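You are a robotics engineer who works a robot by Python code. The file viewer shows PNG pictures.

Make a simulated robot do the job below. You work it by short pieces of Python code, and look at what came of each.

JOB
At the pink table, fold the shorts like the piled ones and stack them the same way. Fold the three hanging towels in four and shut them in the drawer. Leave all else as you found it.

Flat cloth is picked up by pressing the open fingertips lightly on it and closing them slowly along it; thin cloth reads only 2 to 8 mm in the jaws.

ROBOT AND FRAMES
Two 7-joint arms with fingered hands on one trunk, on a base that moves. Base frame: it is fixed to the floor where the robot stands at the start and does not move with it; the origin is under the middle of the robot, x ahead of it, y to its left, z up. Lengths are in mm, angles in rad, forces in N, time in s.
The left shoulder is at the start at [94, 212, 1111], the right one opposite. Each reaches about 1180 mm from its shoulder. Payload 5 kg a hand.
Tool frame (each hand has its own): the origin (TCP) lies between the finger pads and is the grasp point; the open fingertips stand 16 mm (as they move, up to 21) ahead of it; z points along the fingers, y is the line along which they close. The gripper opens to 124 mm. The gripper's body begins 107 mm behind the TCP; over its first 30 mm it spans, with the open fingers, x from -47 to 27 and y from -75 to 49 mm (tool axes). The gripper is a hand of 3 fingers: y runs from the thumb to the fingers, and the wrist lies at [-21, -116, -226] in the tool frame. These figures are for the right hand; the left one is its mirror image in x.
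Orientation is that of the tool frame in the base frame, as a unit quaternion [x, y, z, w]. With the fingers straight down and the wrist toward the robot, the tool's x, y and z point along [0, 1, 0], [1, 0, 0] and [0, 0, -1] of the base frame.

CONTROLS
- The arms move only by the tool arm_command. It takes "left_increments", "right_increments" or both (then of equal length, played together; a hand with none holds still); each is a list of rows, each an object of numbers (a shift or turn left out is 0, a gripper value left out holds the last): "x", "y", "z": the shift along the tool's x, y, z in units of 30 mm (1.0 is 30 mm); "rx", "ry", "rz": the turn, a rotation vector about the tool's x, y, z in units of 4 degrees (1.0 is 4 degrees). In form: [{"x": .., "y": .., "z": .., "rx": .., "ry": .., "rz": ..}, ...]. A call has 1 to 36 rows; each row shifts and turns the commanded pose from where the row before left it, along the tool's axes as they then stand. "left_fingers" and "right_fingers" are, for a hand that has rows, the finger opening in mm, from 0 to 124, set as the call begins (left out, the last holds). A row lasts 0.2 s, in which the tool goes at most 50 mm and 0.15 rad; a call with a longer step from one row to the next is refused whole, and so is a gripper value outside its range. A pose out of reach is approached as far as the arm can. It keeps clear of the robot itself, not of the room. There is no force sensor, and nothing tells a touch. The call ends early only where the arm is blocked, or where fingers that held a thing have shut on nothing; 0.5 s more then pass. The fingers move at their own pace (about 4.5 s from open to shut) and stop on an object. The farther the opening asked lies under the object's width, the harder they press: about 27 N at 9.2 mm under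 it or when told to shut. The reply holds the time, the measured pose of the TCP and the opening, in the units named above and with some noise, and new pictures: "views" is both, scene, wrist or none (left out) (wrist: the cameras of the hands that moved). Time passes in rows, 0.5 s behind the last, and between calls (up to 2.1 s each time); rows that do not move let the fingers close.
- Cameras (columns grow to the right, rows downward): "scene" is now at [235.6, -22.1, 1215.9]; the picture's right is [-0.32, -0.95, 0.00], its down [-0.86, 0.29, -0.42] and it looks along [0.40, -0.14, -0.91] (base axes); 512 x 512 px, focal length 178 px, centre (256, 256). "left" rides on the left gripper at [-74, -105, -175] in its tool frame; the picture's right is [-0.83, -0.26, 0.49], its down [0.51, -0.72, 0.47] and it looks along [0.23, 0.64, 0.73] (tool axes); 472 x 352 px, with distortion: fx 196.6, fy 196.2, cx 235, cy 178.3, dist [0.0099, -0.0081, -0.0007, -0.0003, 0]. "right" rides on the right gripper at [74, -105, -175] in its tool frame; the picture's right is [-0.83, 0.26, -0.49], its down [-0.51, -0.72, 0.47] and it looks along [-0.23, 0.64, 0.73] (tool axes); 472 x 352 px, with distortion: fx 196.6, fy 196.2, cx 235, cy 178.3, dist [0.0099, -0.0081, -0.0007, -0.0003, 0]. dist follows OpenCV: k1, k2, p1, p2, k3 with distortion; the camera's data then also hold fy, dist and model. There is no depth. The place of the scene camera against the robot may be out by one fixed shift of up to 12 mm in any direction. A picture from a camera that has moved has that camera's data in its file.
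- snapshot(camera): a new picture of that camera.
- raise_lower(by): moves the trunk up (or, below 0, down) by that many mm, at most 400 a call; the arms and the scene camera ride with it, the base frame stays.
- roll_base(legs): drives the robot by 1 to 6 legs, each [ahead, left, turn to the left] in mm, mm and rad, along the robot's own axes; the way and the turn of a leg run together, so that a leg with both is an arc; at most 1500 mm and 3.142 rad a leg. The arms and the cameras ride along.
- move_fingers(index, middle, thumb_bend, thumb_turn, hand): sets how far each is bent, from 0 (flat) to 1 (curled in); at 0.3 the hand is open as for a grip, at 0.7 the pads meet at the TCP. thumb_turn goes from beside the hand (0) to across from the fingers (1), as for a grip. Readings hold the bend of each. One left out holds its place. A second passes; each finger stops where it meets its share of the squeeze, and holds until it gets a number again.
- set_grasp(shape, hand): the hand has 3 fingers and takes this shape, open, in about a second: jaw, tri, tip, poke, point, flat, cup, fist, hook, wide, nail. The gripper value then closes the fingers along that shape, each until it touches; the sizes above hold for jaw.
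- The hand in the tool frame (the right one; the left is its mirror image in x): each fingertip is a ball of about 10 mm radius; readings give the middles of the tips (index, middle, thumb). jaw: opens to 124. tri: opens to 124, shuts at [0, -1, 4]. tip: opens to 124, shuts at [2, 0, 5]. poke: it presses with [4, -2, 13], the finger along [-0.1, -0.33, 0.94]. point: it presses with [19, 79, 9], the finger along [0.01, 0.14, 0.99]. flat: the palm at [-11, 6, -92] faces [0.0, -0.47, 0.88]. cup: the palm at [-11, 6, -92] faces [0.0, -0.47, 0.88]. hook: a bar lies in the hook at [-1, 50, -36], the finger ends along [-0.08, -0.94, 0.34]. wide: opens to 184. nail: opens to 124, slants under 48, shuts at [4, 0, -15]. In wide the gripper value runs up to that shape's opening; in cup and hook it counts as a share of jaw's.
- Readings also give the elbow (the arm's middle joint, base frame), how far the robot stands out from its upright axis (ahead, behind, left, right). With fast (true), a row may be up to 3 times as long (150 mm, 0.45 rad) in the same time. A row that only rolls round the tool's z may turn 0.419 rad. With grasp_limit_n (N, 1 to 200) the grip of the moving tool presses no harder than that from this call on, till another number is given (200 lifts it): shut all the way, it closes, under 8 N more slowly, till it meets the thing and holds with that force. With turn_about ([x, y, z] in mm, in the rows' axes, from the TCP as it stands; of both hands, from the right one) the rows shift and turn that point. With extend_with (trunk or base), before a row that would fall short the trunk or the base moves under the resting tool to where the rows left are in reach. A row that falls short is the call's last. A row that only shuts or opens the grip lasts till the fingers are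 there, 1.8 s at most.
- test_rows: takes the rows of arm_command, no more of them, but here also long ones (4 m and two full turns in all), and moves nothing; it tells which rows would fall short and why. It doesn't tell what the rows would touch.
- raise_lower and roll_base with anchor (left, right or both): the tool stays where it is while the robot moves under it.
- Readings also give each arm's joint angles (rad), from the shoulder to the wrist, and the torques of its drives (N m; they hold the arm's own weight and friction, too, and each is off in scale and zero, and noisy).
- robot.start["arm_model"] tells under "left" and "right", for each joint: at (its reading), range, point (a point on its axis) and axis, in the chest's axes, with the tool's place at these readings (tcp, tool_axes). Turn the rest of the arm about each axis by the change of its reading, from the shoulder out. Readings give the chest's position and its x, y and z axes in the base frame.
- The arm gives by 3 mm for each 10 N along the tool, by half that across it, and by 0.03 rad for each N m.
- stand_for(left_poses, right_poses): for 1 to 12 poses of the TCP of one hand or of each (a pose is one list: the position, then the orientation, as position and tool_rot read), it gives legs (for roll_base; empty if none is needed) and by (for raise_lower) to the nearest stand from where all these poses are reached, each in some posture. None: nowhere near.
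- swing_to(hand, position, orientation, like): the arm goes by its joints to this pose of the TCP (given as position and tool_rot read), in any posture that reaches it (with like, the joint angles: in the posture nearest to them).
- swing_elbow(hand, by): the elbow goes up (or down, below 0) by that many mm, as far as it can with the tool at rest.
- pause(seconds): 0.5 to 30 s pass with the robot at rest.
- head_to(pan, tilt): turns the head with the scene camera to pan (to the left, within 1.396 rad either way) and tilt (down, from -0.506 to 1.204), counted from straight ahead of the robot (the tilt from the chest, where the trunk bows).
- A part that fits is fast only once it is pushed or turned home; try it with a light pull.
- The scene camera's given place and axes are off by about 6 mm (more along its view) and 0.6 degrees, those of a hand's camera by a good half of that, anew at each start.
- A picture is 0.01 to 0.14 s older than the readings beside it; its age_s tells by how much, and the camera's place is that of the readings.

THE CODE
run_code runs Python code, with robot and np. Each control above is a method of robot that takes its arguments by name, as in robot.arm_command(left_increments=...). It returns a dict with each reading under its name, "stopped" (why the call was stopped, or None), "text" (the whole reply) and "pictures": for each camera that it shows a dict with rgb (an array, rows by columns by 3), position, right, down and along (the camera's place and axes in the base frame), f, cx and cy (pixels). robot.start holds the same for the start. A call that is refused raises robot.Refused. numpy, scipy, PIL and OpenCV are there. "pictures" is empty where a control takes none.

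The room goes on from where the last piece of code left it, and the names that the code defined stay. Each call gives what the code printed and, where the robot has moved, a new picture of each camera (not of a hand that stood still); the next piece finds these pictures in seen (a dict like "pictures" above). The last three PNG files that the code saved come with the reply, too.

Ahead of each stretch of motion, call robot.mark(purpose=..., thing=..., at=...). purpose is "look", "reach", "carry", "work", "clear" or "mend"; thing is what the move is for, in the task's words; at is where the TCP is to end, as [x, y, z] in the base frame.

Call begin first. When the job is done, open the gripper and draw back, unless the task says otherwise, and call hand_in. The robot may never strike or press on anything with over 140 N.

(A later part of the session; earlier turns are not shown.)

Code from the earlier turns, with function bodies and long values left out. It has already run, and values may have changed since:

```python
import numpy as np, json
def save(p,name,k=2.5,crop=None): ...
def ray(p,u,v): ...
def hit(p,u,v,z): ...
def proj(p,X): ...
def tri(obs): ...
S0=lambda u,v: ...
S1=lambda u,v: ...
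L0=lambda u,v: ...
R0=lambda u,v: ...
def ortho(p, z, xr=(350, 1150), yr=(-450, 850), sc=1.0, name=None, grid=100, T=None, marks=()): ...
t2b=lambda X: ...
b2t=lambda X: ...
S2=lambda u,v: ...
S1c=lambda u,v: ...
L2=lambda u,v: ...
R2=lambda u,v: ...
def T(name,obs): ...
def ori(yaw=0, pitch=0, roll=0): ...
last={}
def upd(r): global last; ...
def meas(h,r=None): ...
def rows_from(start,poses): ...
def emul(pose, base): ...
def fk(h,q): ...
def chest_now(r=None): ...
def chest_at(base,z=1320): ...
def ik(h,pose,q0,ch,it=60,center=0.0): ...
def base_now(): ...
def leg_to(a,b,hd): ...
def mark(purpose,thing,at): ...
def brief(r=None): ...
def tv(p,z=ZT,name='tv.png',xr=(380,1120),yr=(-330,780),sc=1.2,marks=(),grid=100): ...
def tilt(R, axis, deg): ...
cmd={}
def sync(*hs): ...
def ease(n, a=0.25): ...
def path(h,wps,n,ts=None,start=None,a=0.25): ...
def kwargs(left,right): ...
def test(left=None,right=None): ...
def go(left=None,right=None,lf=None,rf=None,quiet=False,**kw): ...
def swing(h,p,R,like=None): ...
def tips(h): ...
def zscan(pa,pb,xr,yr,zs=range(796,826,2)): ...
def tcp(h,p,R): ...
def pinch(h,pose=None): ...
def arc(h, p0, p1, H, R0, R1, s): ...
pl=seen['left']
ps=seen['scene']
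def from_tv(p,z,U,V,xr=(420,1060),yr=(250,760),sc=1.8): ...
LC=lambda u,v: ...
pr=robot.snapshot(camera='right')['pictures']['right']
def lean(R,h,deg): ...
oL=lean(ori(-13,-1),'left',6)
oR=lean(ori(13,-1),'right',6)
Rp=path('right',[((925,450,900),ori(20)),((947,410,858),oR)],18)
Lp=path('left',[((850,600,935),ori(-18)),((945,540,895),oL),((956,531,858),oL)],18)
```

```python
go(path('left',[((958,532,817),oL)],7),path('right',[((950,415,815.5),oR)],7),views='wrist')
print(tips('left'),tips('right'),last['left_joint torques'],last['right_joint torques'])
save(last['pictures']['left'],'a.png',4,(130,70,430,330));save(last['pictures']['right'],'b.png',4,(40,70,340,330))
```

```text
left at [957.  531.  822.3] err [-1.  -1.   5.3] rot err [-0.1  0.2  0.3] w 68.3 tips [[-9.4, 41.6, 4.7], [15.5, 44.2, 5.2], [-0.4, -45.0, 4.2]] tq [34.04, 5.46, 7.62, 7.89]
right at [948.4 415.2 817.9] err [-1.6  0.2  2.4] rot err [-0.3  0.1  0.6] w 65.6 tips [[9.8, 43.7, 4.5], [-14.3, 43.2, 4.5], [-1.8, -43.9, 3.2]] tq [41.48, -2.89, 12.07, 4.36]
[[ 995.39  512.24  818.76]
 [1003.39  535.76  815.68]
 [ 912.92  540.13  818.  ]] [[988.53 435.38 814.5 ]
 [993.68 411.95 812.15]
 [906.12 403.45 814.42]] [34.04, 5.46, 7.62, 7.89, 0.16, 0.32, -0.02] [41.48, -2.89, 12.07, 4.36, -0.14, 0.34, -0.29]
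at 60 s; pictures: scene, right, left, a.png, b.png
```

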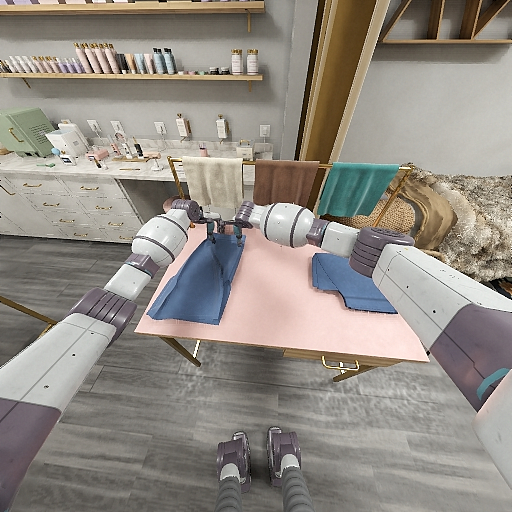

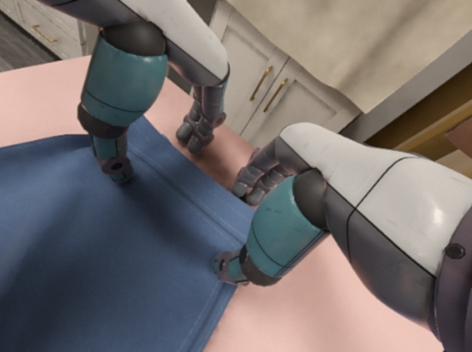

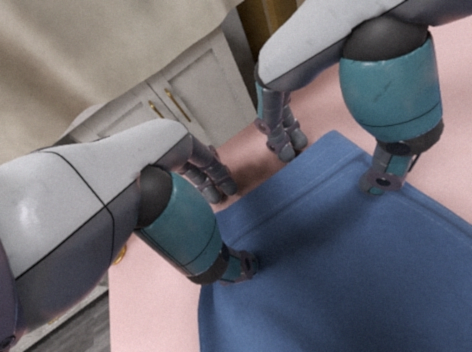

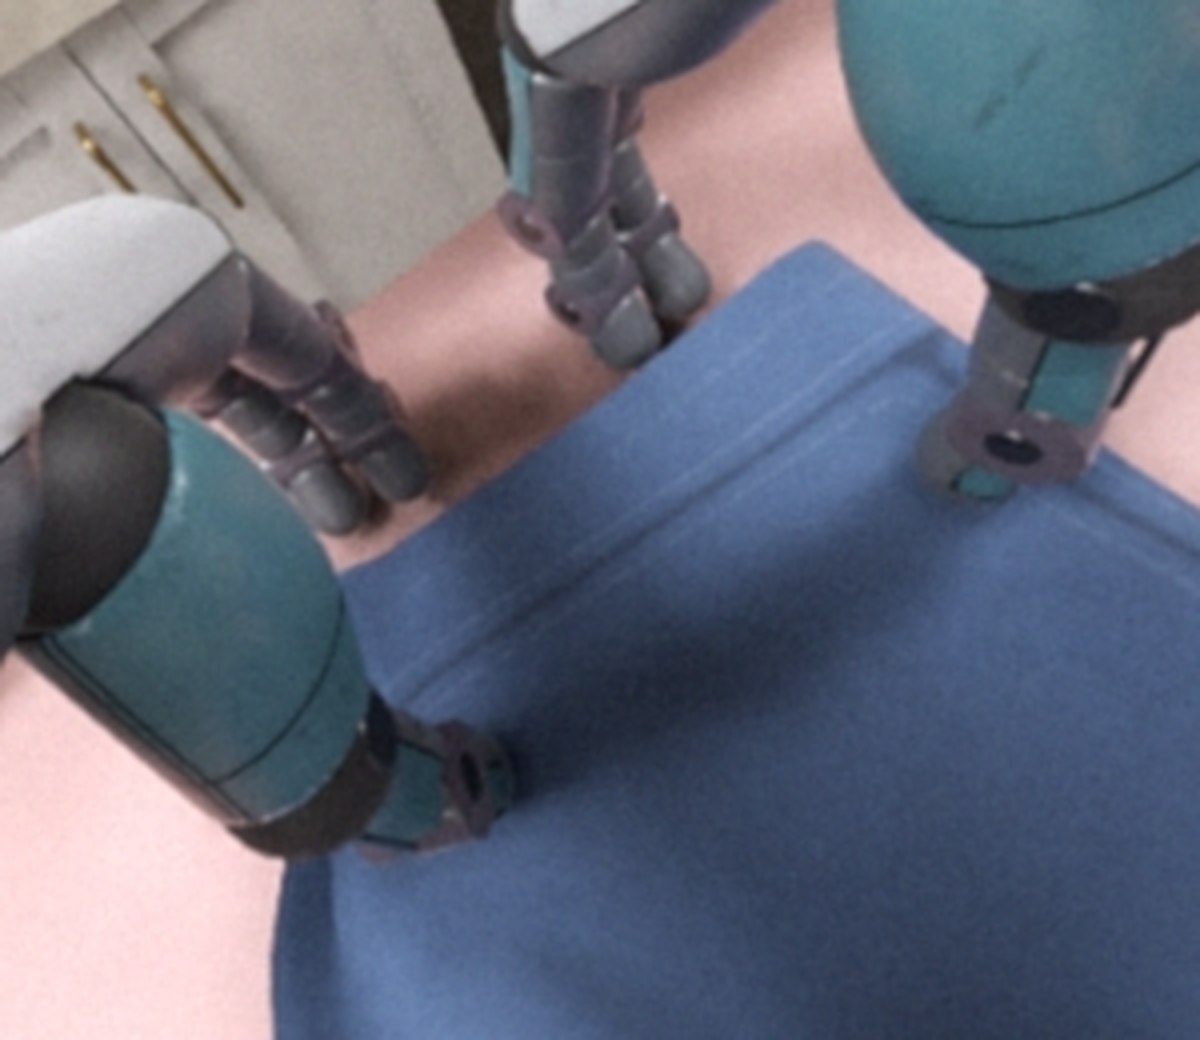

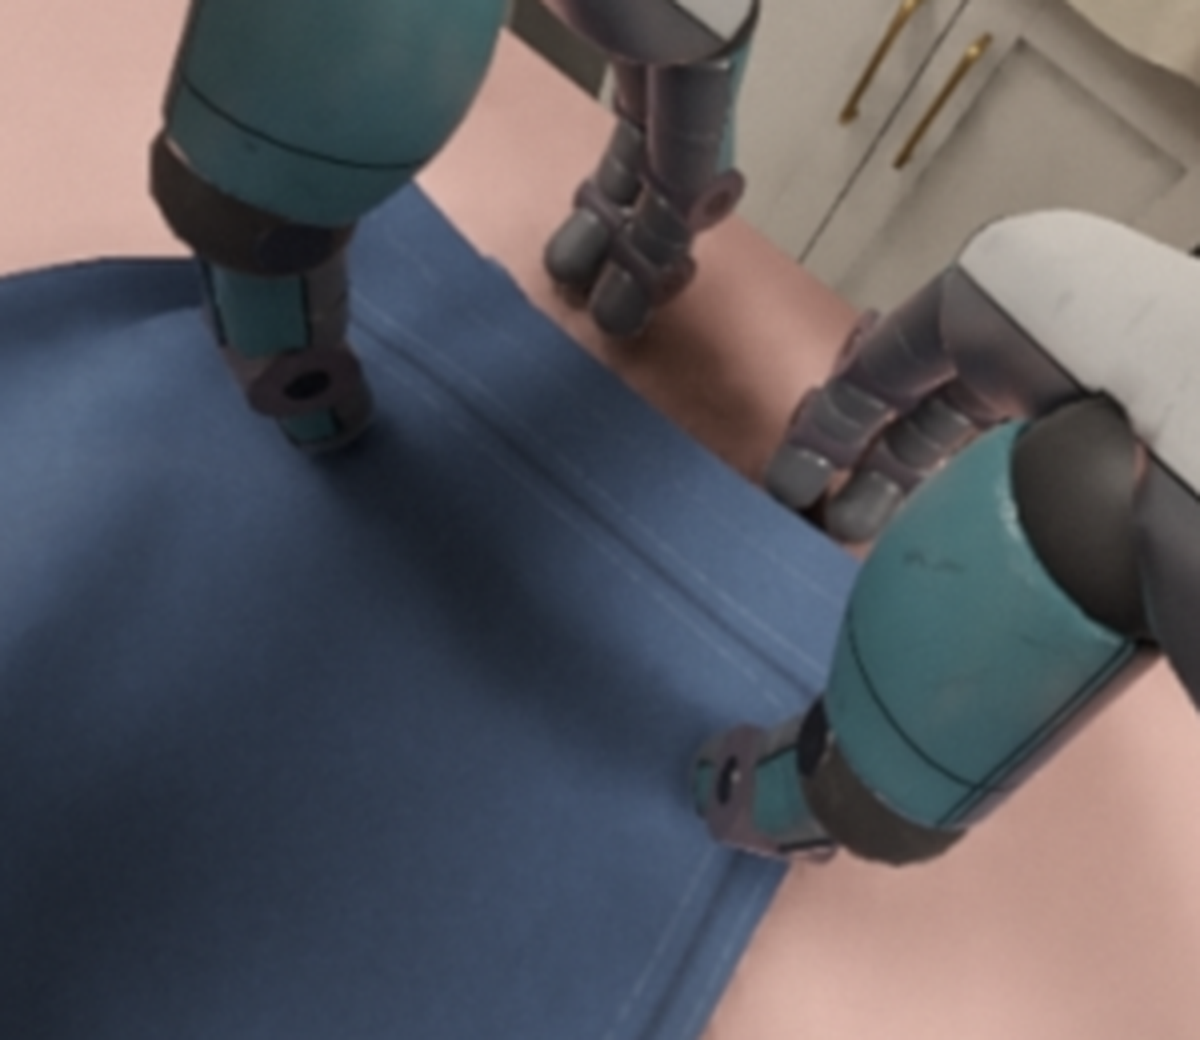

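```python
def closing(h,shift,z,n,tail=3,R=None):
    p,R0=cmd[h];R=R or R0
    out=[(np.array([p[0]+shift[0]*(i/n),p[1]+shift[1]*(i/n),z]),R) for i in range(1,n+1)]
    return out+[out[-1]]*tail
go(closing('left',(-30,2),818.5,12),closing('right',(-29,-2),814.5,12),lf=0,rf=0,views='wrist')
save(last['pictures']['left'],'a.png',4,(130,70,430,330));save(last['pictures']['right'],'b.png',4,(40,70,340,330))
```

```text
left at [927.3 531.7 823.4] err [-0.7 -2.3  4.9] rot err [-0.2 -0.1  0.3] w 0.0 tips [[-8.8, 2.8, 5.7], [15.9, 7.0, 5.2], [0.8, -17.6, 4.4]] tq [34.73, 10.36, 9.74, 6.94]
right at [919.7 415.1 819.2] err [-1.3  2.1  4.7] rot err [-0.1 -0.2  0.4] w 0.0 tips [[9.2, 3.5, 5.4], [-14.0, 4.4, 5.3], [-0.7, -16.4, 2.9]] tq [37.68, 2.54, 10.83, 3.19]
at 63 s; pictures: scene, right, left, a.png, b.png
```

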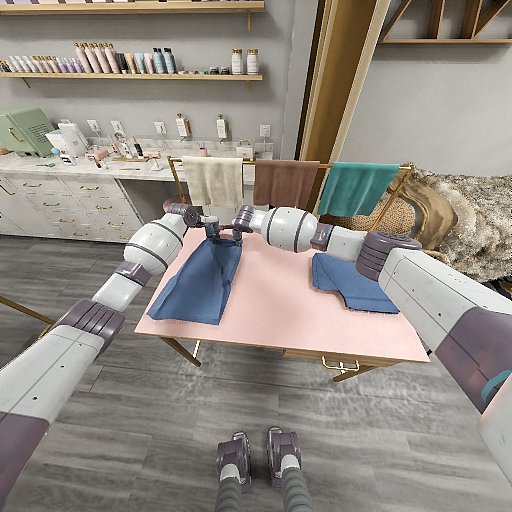

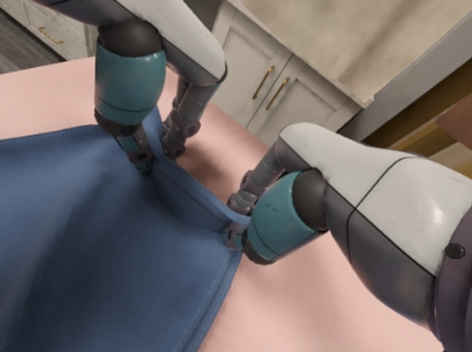

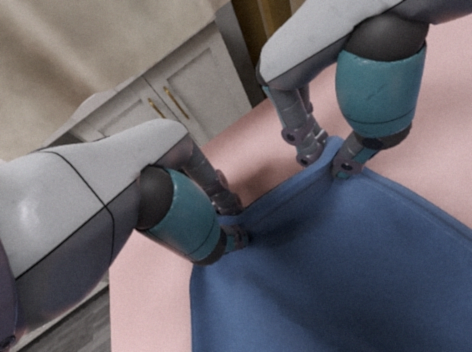

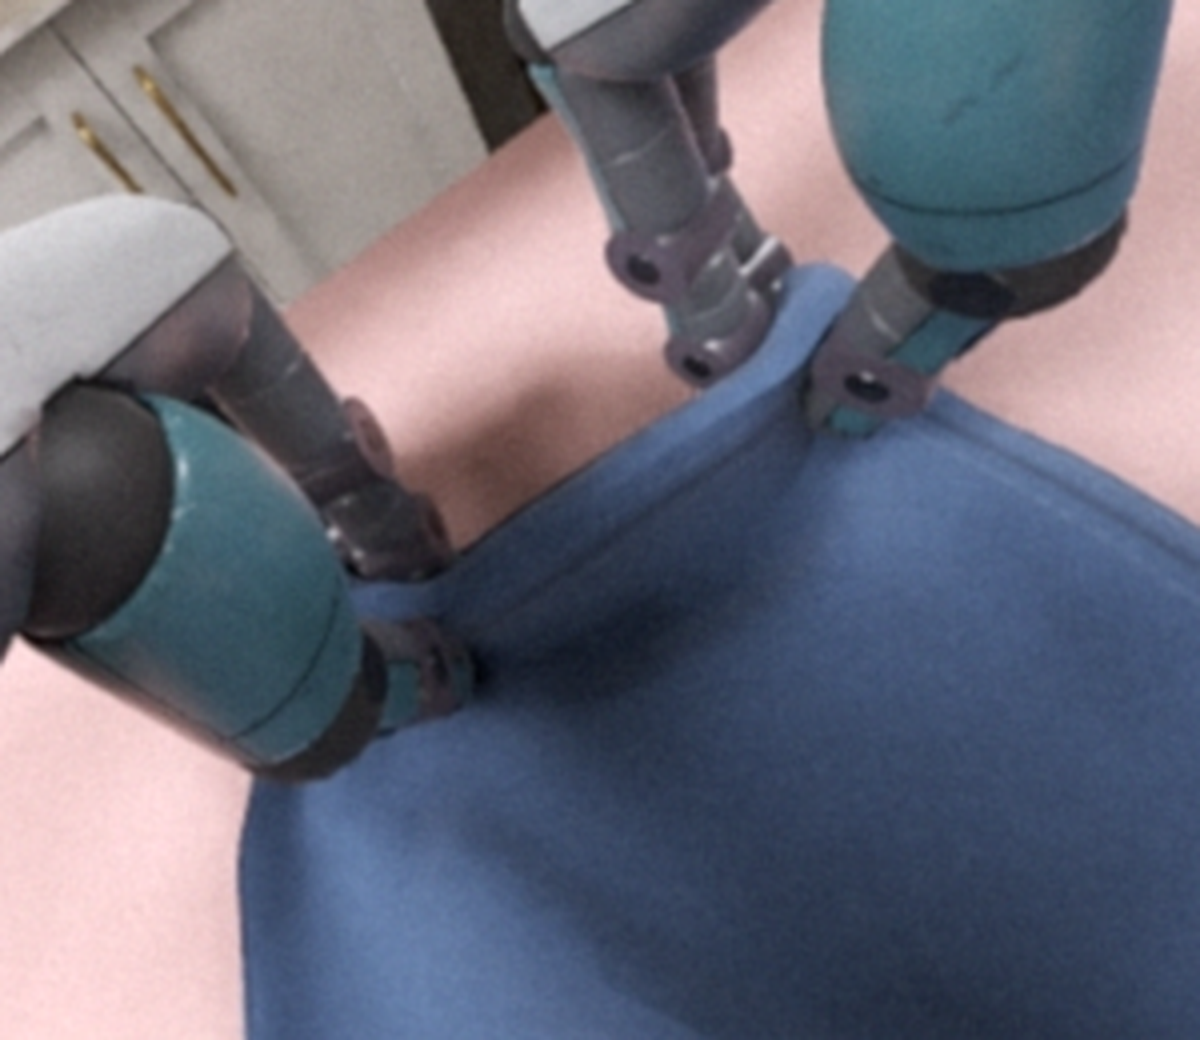

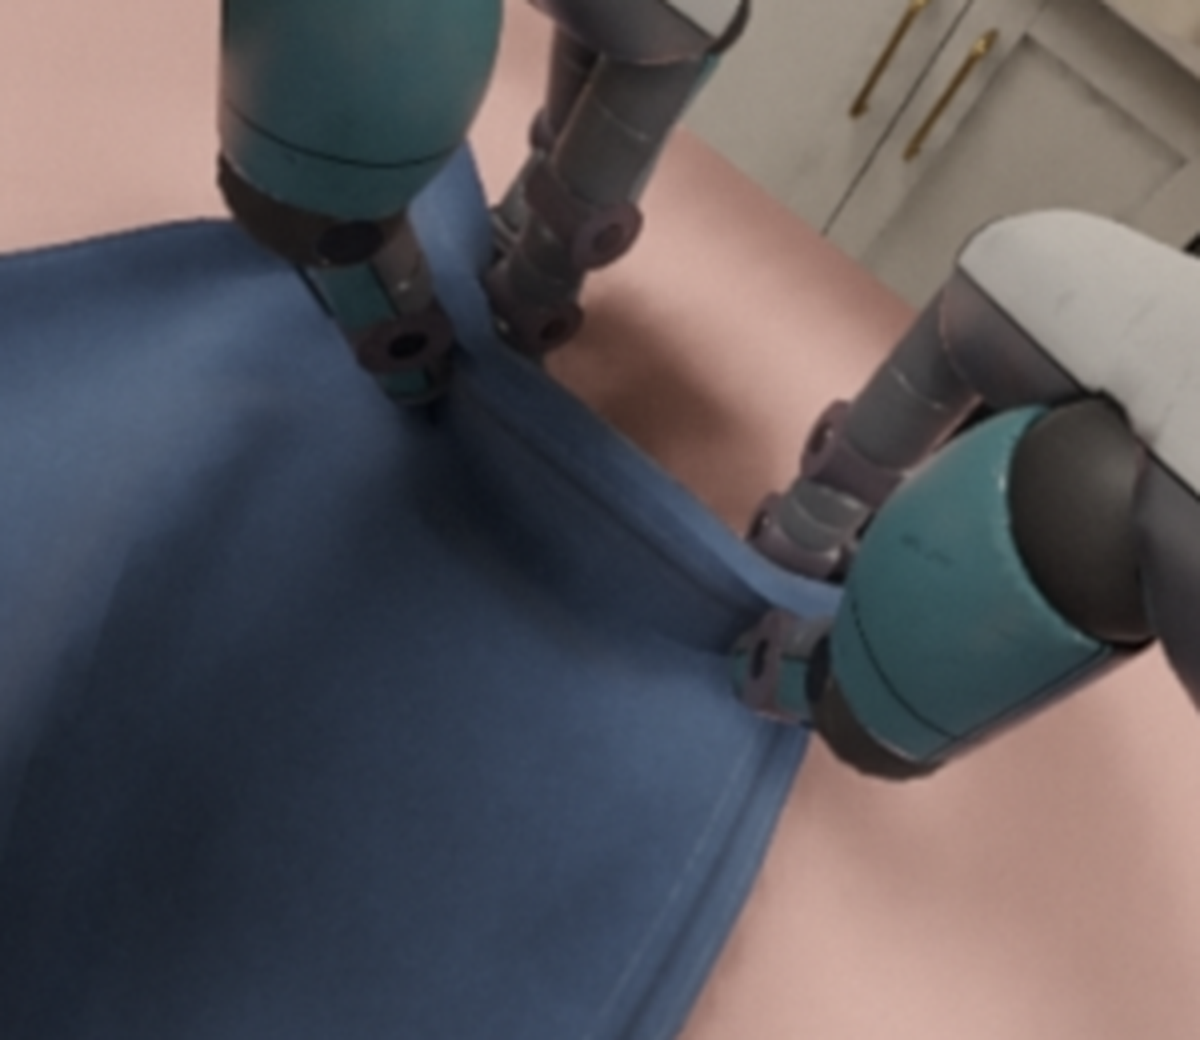

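```python
PO={'left':np.array([3,-7,4.]),'right':np.array([-3,-7,4.])}
oL2=lean(ori(-15,8),'left',8);oR2=lean(ori(13,8),'right',8)
A2={'left':(pinch('left'),(508,562,832),175,oL,oL2),'right':(pinch('right'),(501,443,829),175,oR,oR2)}
print(A2['left'][0],A2['right'][0])
sfull=ease(30)
if test(arc('left',*A2['left'],sfull),arc('right',*A2['right'],sfull)):
    s1=0.42*ease(14)
    mark('work','shorts, fold the waist over the legs',(512,562,835))
    go(arc('left',*A2['left'],s1),arc('right',*A2['right'],s1),views='both')
    save(last['pictures']['left'],'a.png',4,(130,70,430,352));save(last['pictures']['right'],'b.png',4,(40,70,340,352));save(last['pictures']['scene'],'c.png',6,(110,170,330,350))
```

```text
[921.79 538.08 814.17] [914.79 408.92 810.17]
left_increments 30 max step 26.6 max turn 0.007
right_increments 30 max step 26.6 max turn 0.007
every row is in reach
left at [767.4 541.8 995.6] err [-1.1 -1.5  0.2] rot err [-0.1  0.1  0.2] w 0.0 tips [[-8.8, 2.8, 5.7], [14.5, 5.6, 4.4], [0.8, -17.6, 4.4]] tq [31.51, 13.93, 14.55, 7.37]
right at [760.9 426.5 992.1] err [-0.7  0.6  0.4] rot err [-0.1  0.   0.2] w 0.0 tips [[9.2, 3.5, 5.4], [-15.5, 4.5, 6.1], [-1.1, -15.9, 3.8]] tq [39.41, 0.42, 16.08, 3.91]
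at 67 s; pictures: scene, right, left, a.png, b.png, c.png
```

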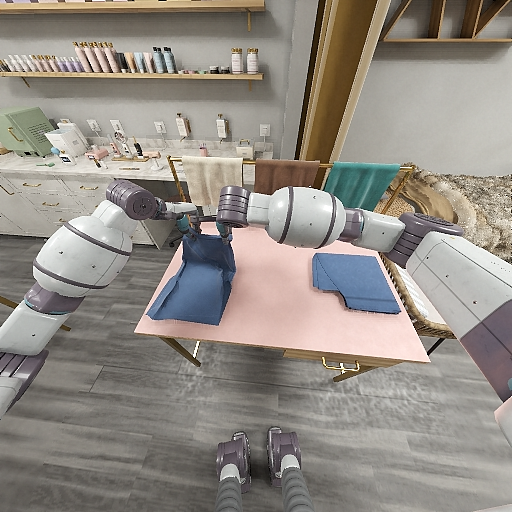

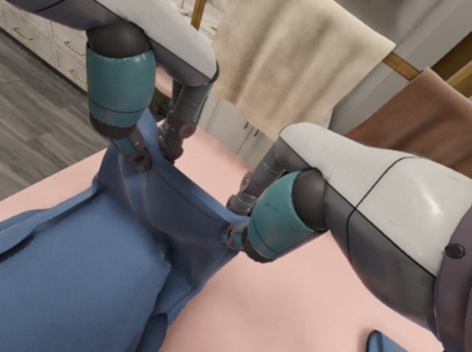

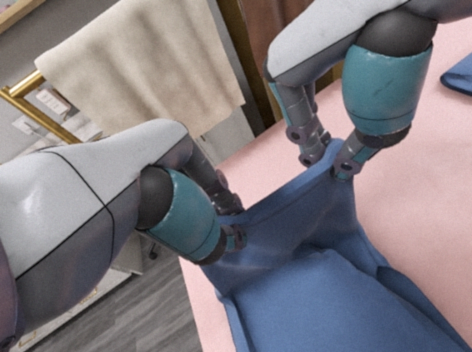

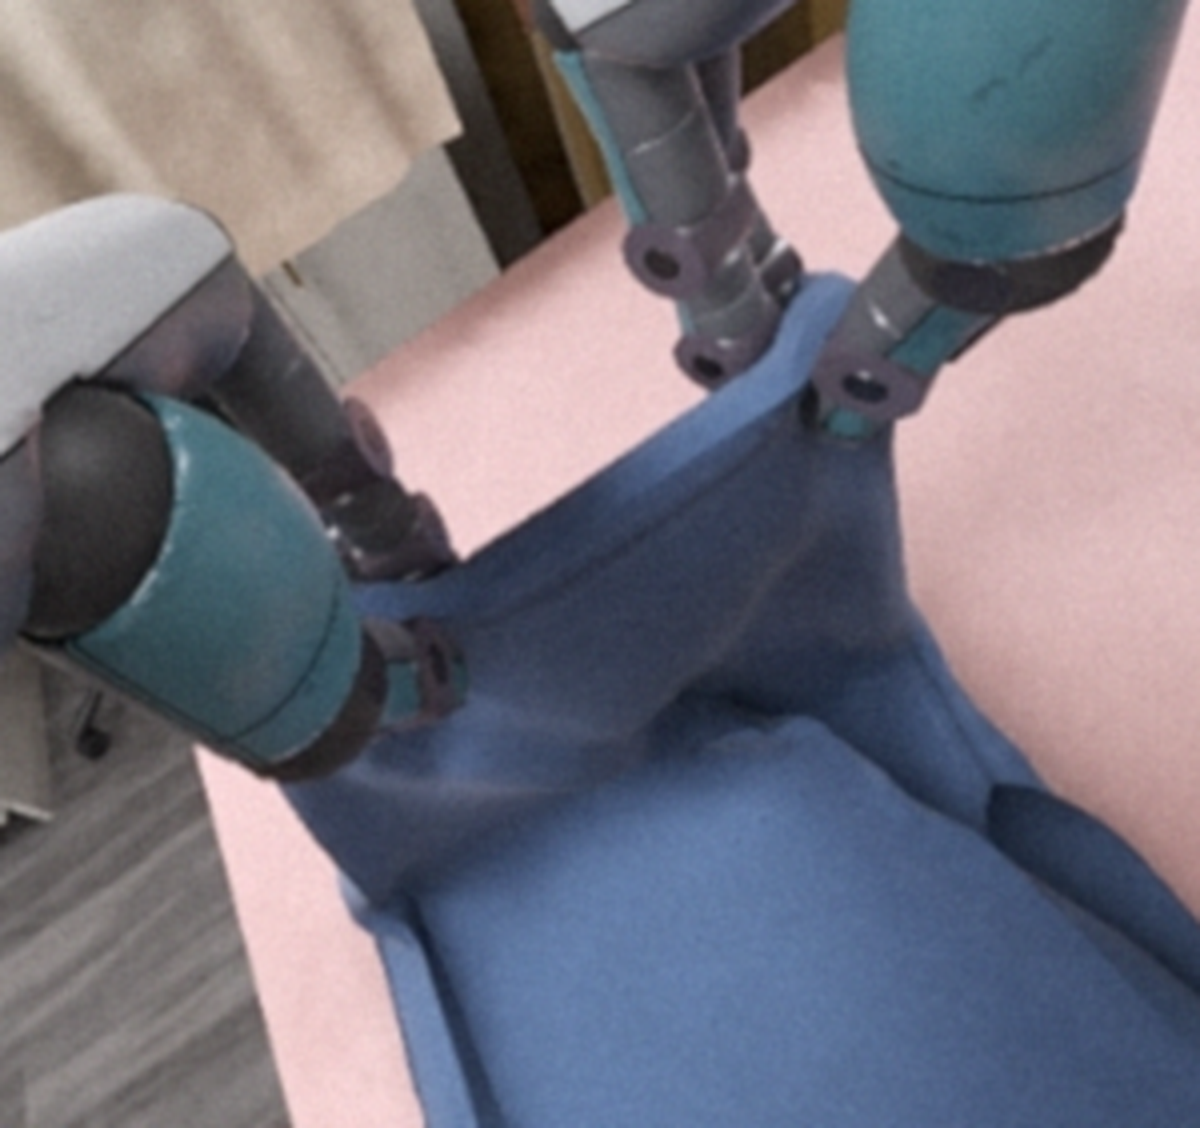

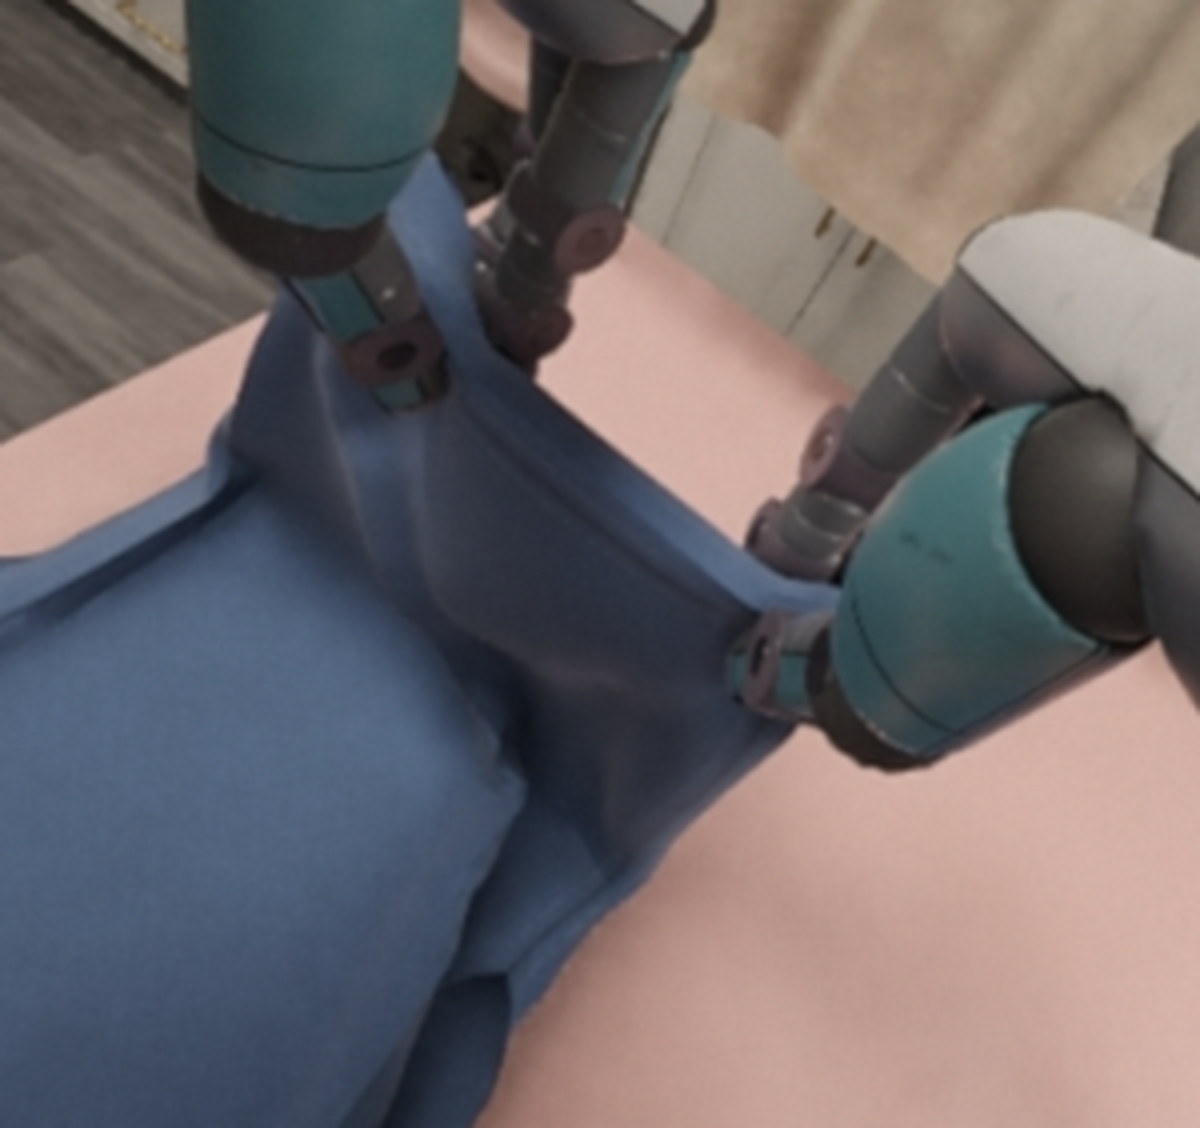

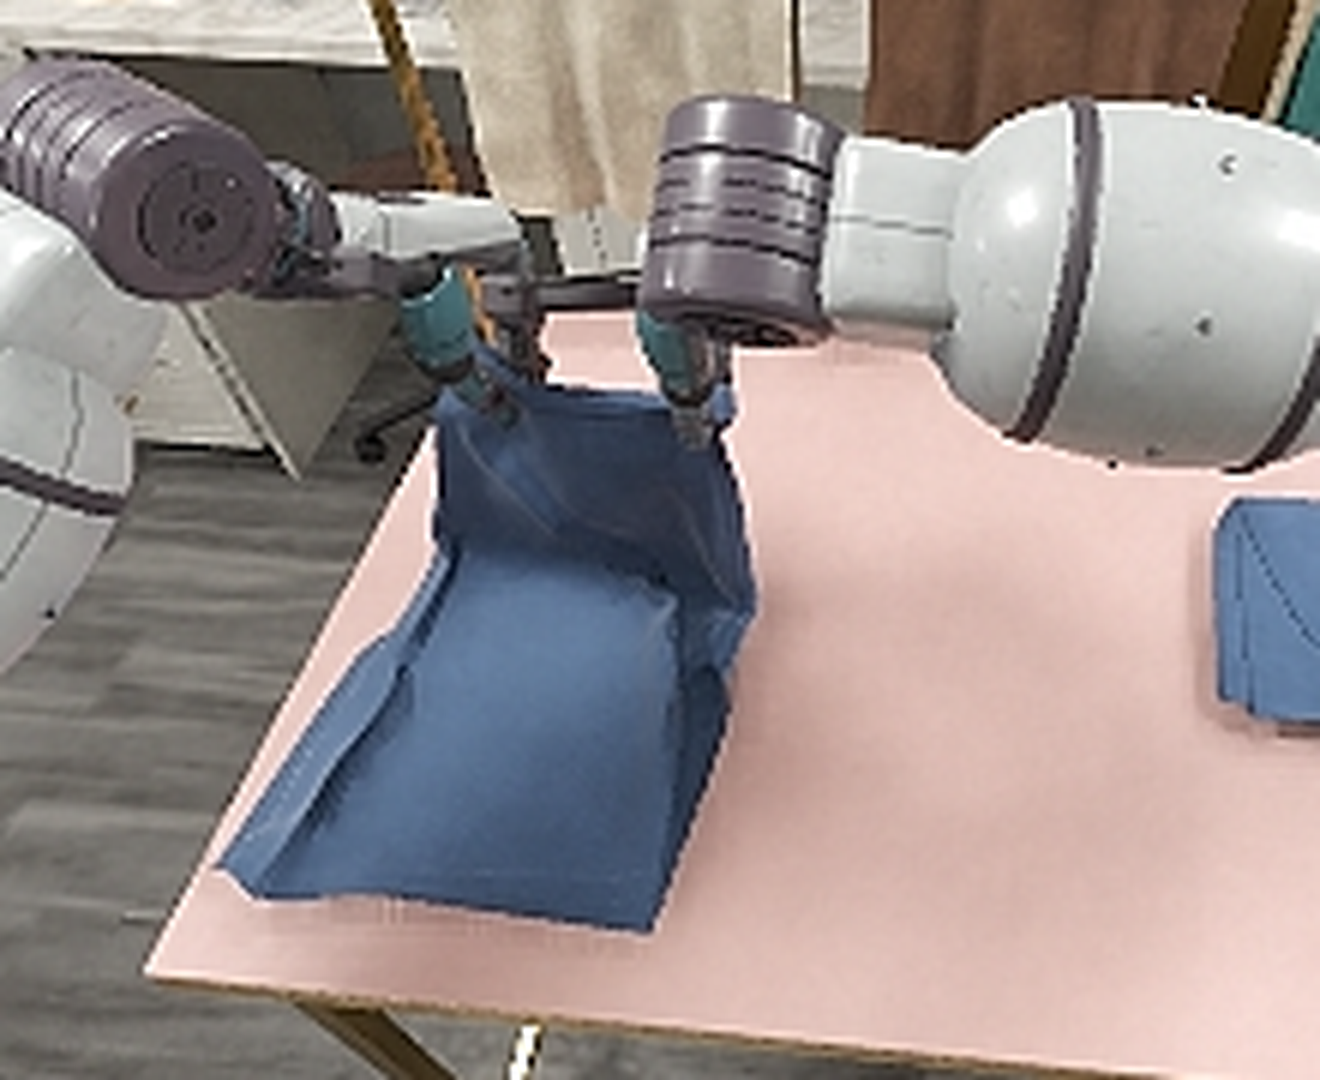

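```python
s2=0.42+0.52*ease(18)
go(arc('left',*A2['left'],s2),arc('right',*A2['right'],s2),views='both')
XR=dict(xr=(380,900),yr=(300,780),sc=2.2,grid=50)
tv(last['pictures']['left'],822,'a.png',marks=[pinch('left'),pinch('right')],**XR);tv(last['pictures']['right'],822,'b.png',marks=[pinch('left'),pinch('right')],**XR);tv(last['pictures']['scene'],822,'c.png',**XR)
```

```text
left at [520.2 555.9 870.1] err [-1.1 -1.8  0.2] rot err [0.1 0.2 0.4] w 0.0 tips [[-8.8, 2.8, 5.7], [14.5, 5.6, 4.4], [0.8, -17.6, 4.4]] tq [9.01, 22.83, 12.67, 10.63]
right at [513.9 444.6 867.4] err [-0.5 -1.4  0.5] rot err [-0.1 -0.1  0.3] w 0.0 tips [[9.2, 3.5, 5.4], [-15.5, 4.5, 6.1], [-1.1, -15.9, 3.8]] tq [28.85, -3.97, 11.67, 9.23]
at 71 s; pictures: scene, right, left, a.png, b.png, c.png
```

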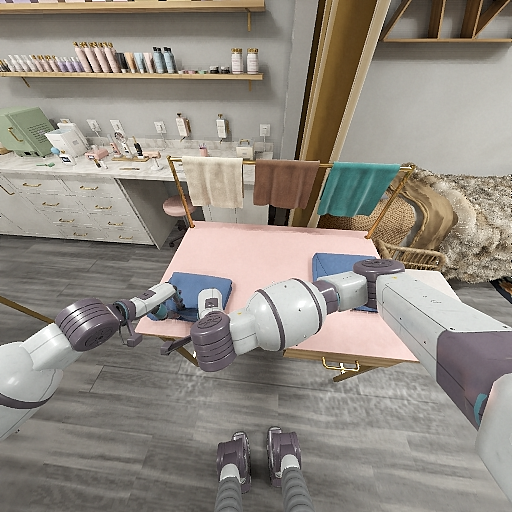

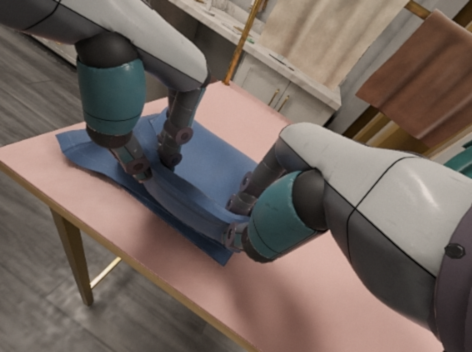

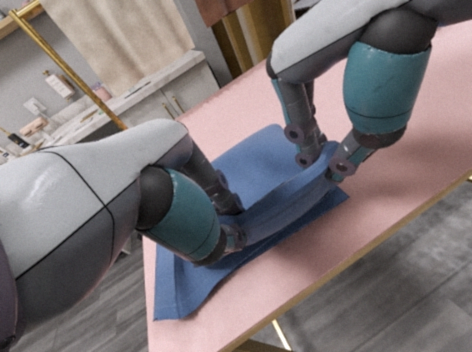

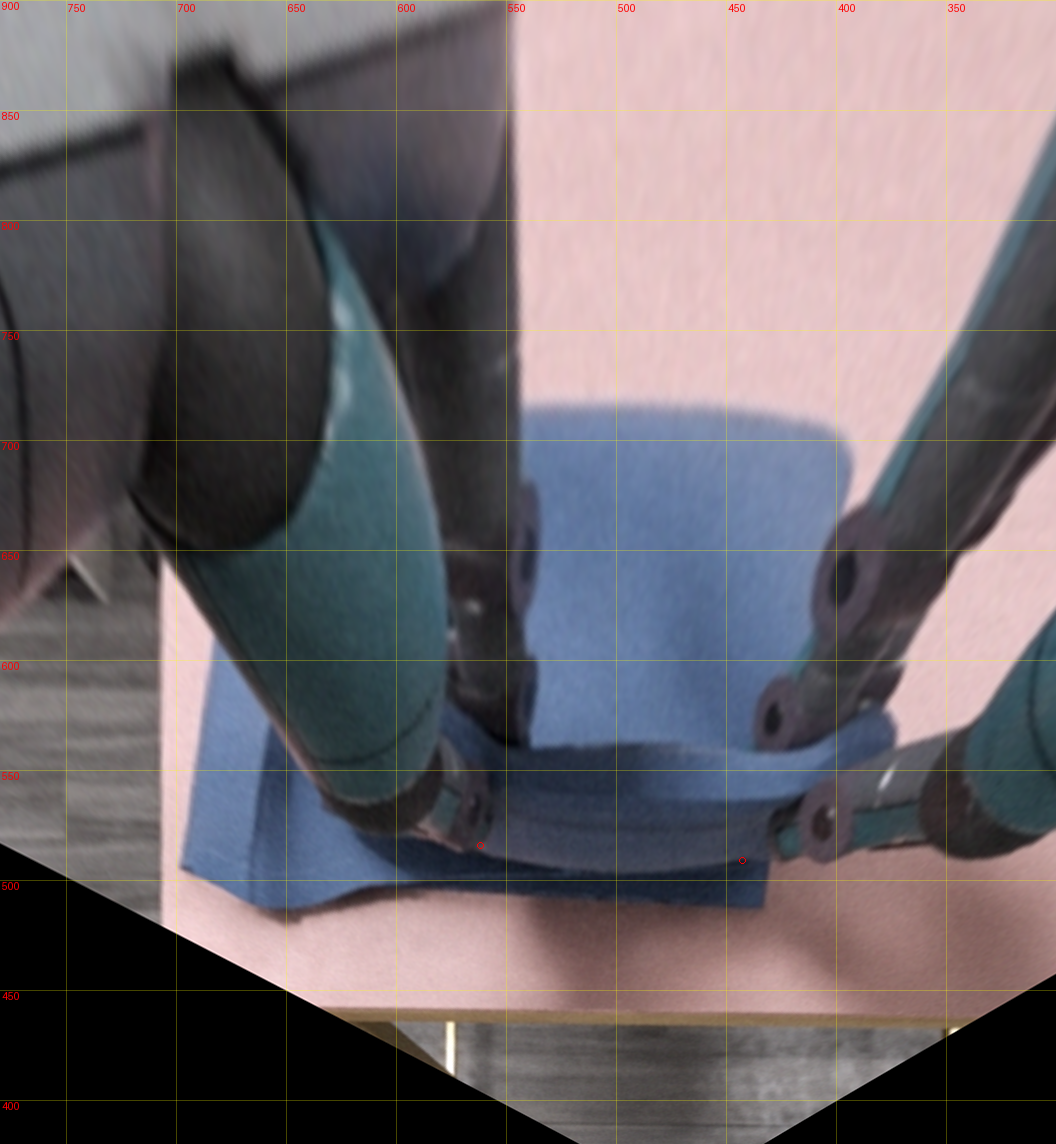

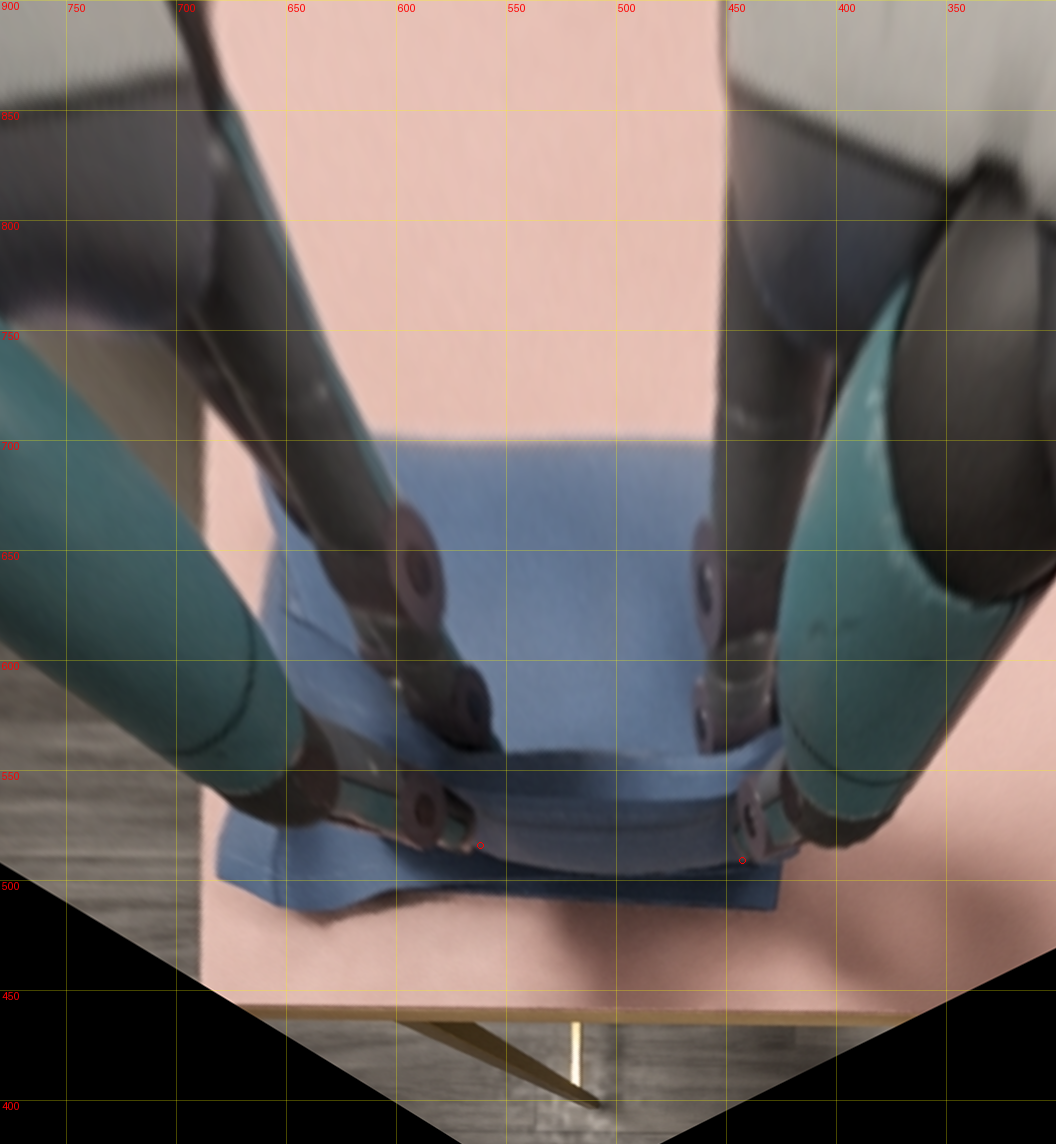

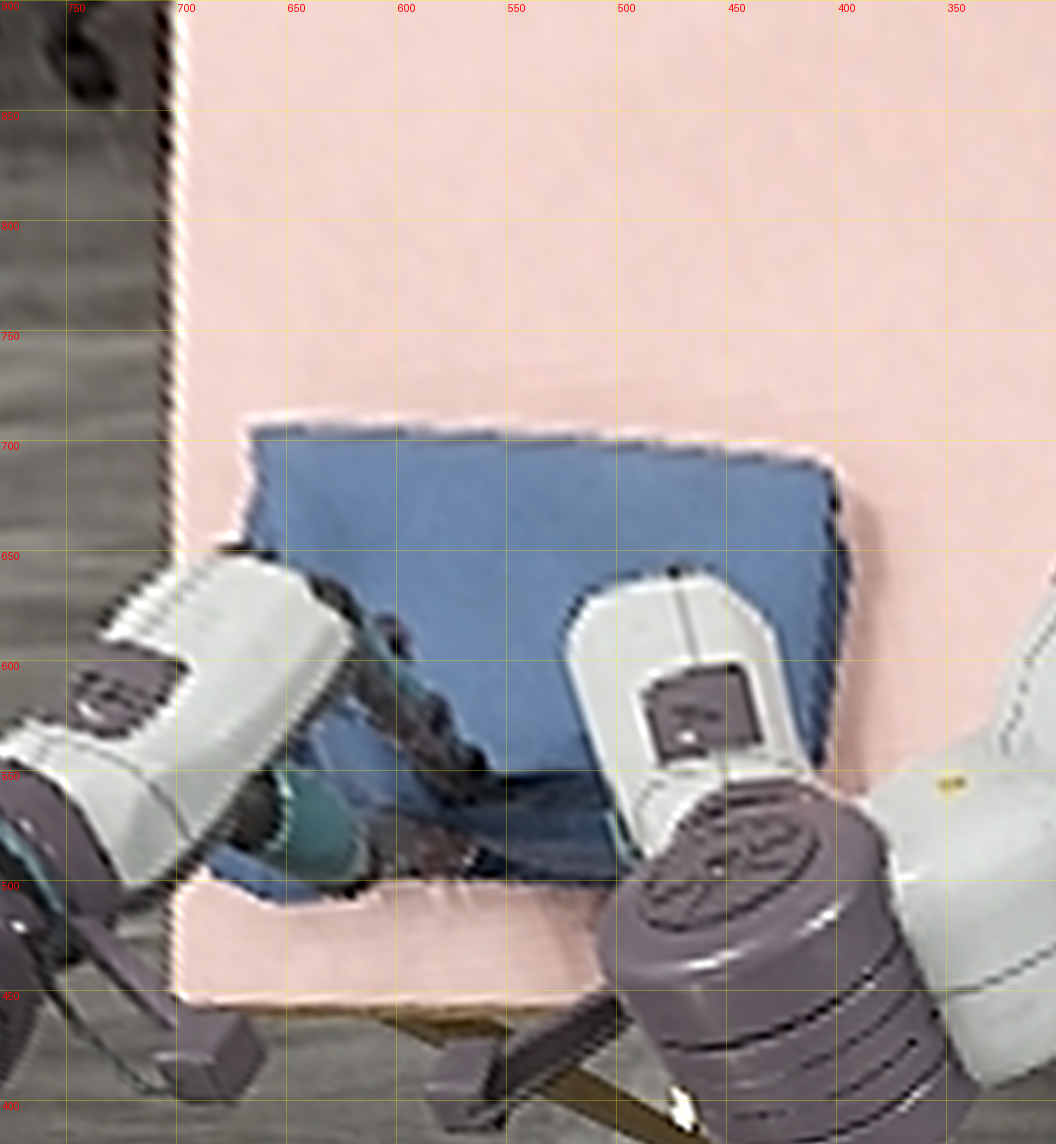

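```python
go(path('left',[tcp('left',(507,561,836),oL2)],5),path('right',[tcp('right',(499,443,833),oR2)],5),quiet=True)
mark('clear','shorts, waistband',(450,570,915))
def release(h,d,n1,sweep,end,n2,Rend=None):
    p,R=cmd[h];d=np.asarray(d,float)
    L=[(p+d*i/n1,R) for i in range(1,n1+1)]
    L+=path(h,[(L[-1][0]+sweep,R),(end,Rend or R)],n2,start=L[-1],a=0.15)
    return L
Lp=release('left',(-20,0,2),6,(-35,0,8),(470,580,915),10);Rp=release('right',(-20,0,2),6,(-35,0,8),(470,435,915),10)
if test(Lp,Rp): go(Lp,Rp,lf=60,rf=60,views='both')
tv(last['pictures']['left'],820,'a.png',**XR);tv(last['pictures']['right'],820,'b.png',**XR)
```

```text
left_increments 16 max step 16.0 max turn 0.0
right_increments 16 max step 16.8 max turn 0.0
every row is in reach
left at [469.1 578.2 916.3] err [-0.9 -1.8  1.3] rot err [-0.   0.2 -0.2] w 60.5 tips [[-8.9, 39.3, 4.3], [16.0, 40.3, 4.6], [0.1, -41.0, 3.7]] tq [3.85, 21.86, 13.13, 7.79]
right at [469.2 433.6 916. ] err [-0.8 -1.4  1. ] rot err [0.1 0.  0.5] w 59.8 tips [[8.9, 40.4, 4.9], [-15.8, 40.3, 5.2], [0.4, -40.0, 3.4]] tq [26.72, -3.6, 10.82, 8.31]
at 76 s; pictures: scene, right, left, a.png, b.png
```

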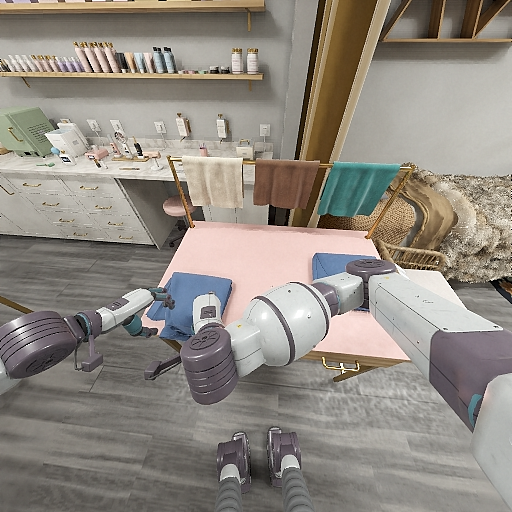

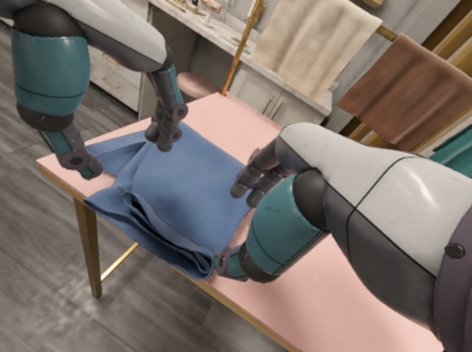

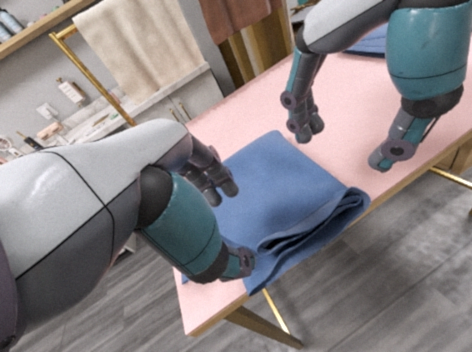

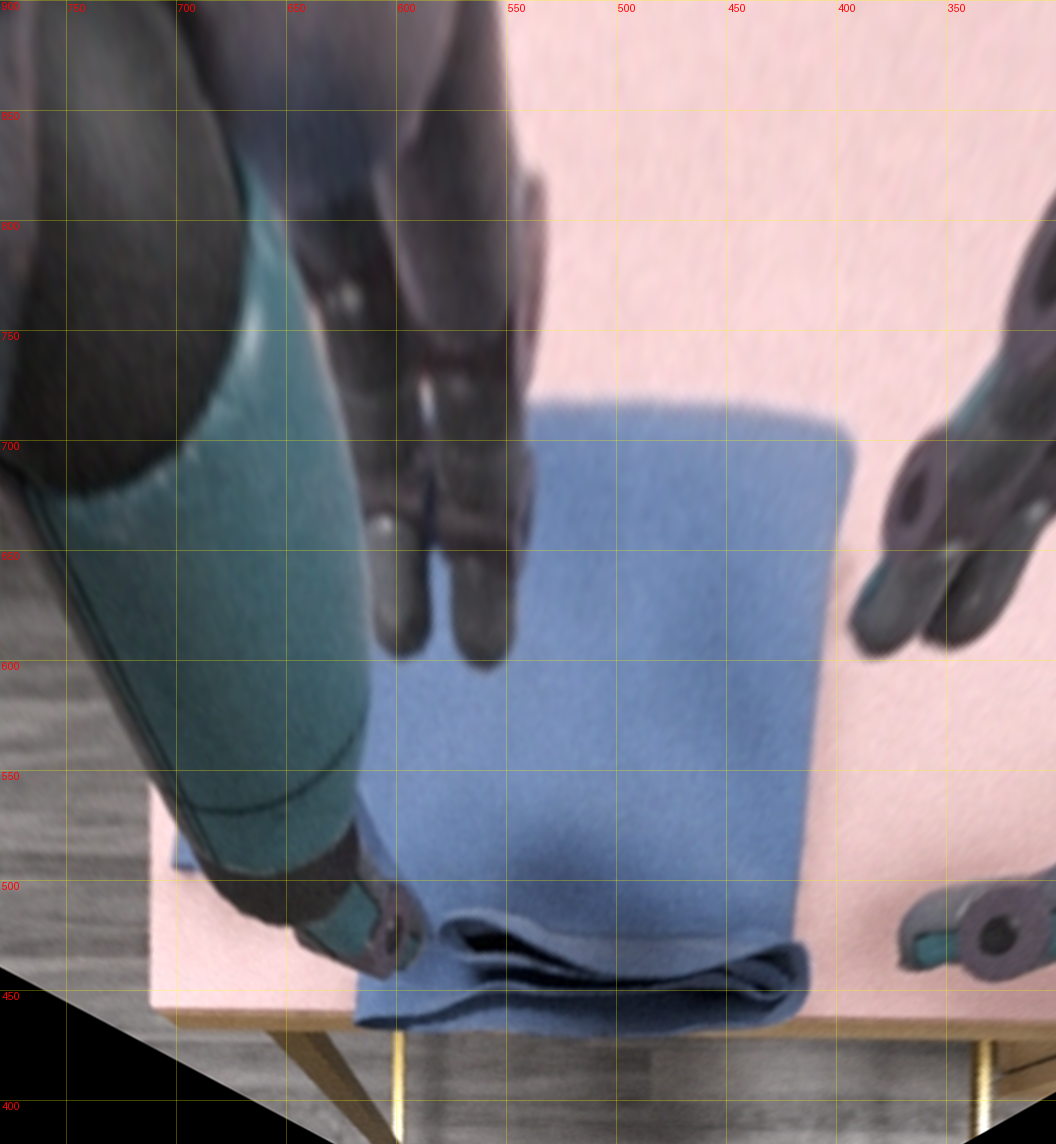

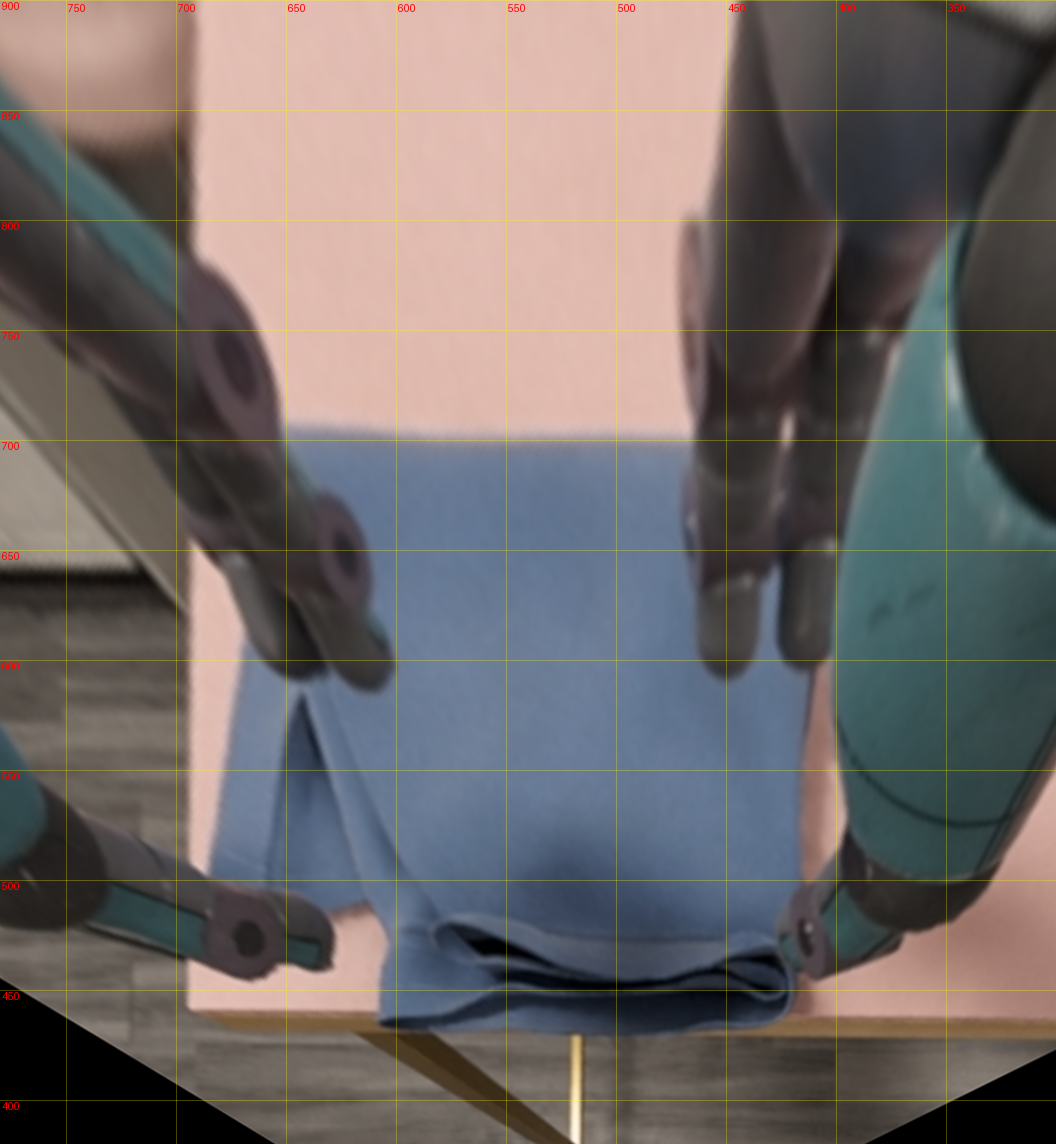

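```python
pl=last['pictures']['left'];pr=last['pictures']['right'];ps=last['pictures']['scene']
save(pl,'a.png',6,(170,110,390,320));save(pr,'b.png',6,(50,100,270,300));save(ps,'c.png',9,(130,255,260,360))
```

```text
at 76 s; pictures: a.png, b.png, c.png
```

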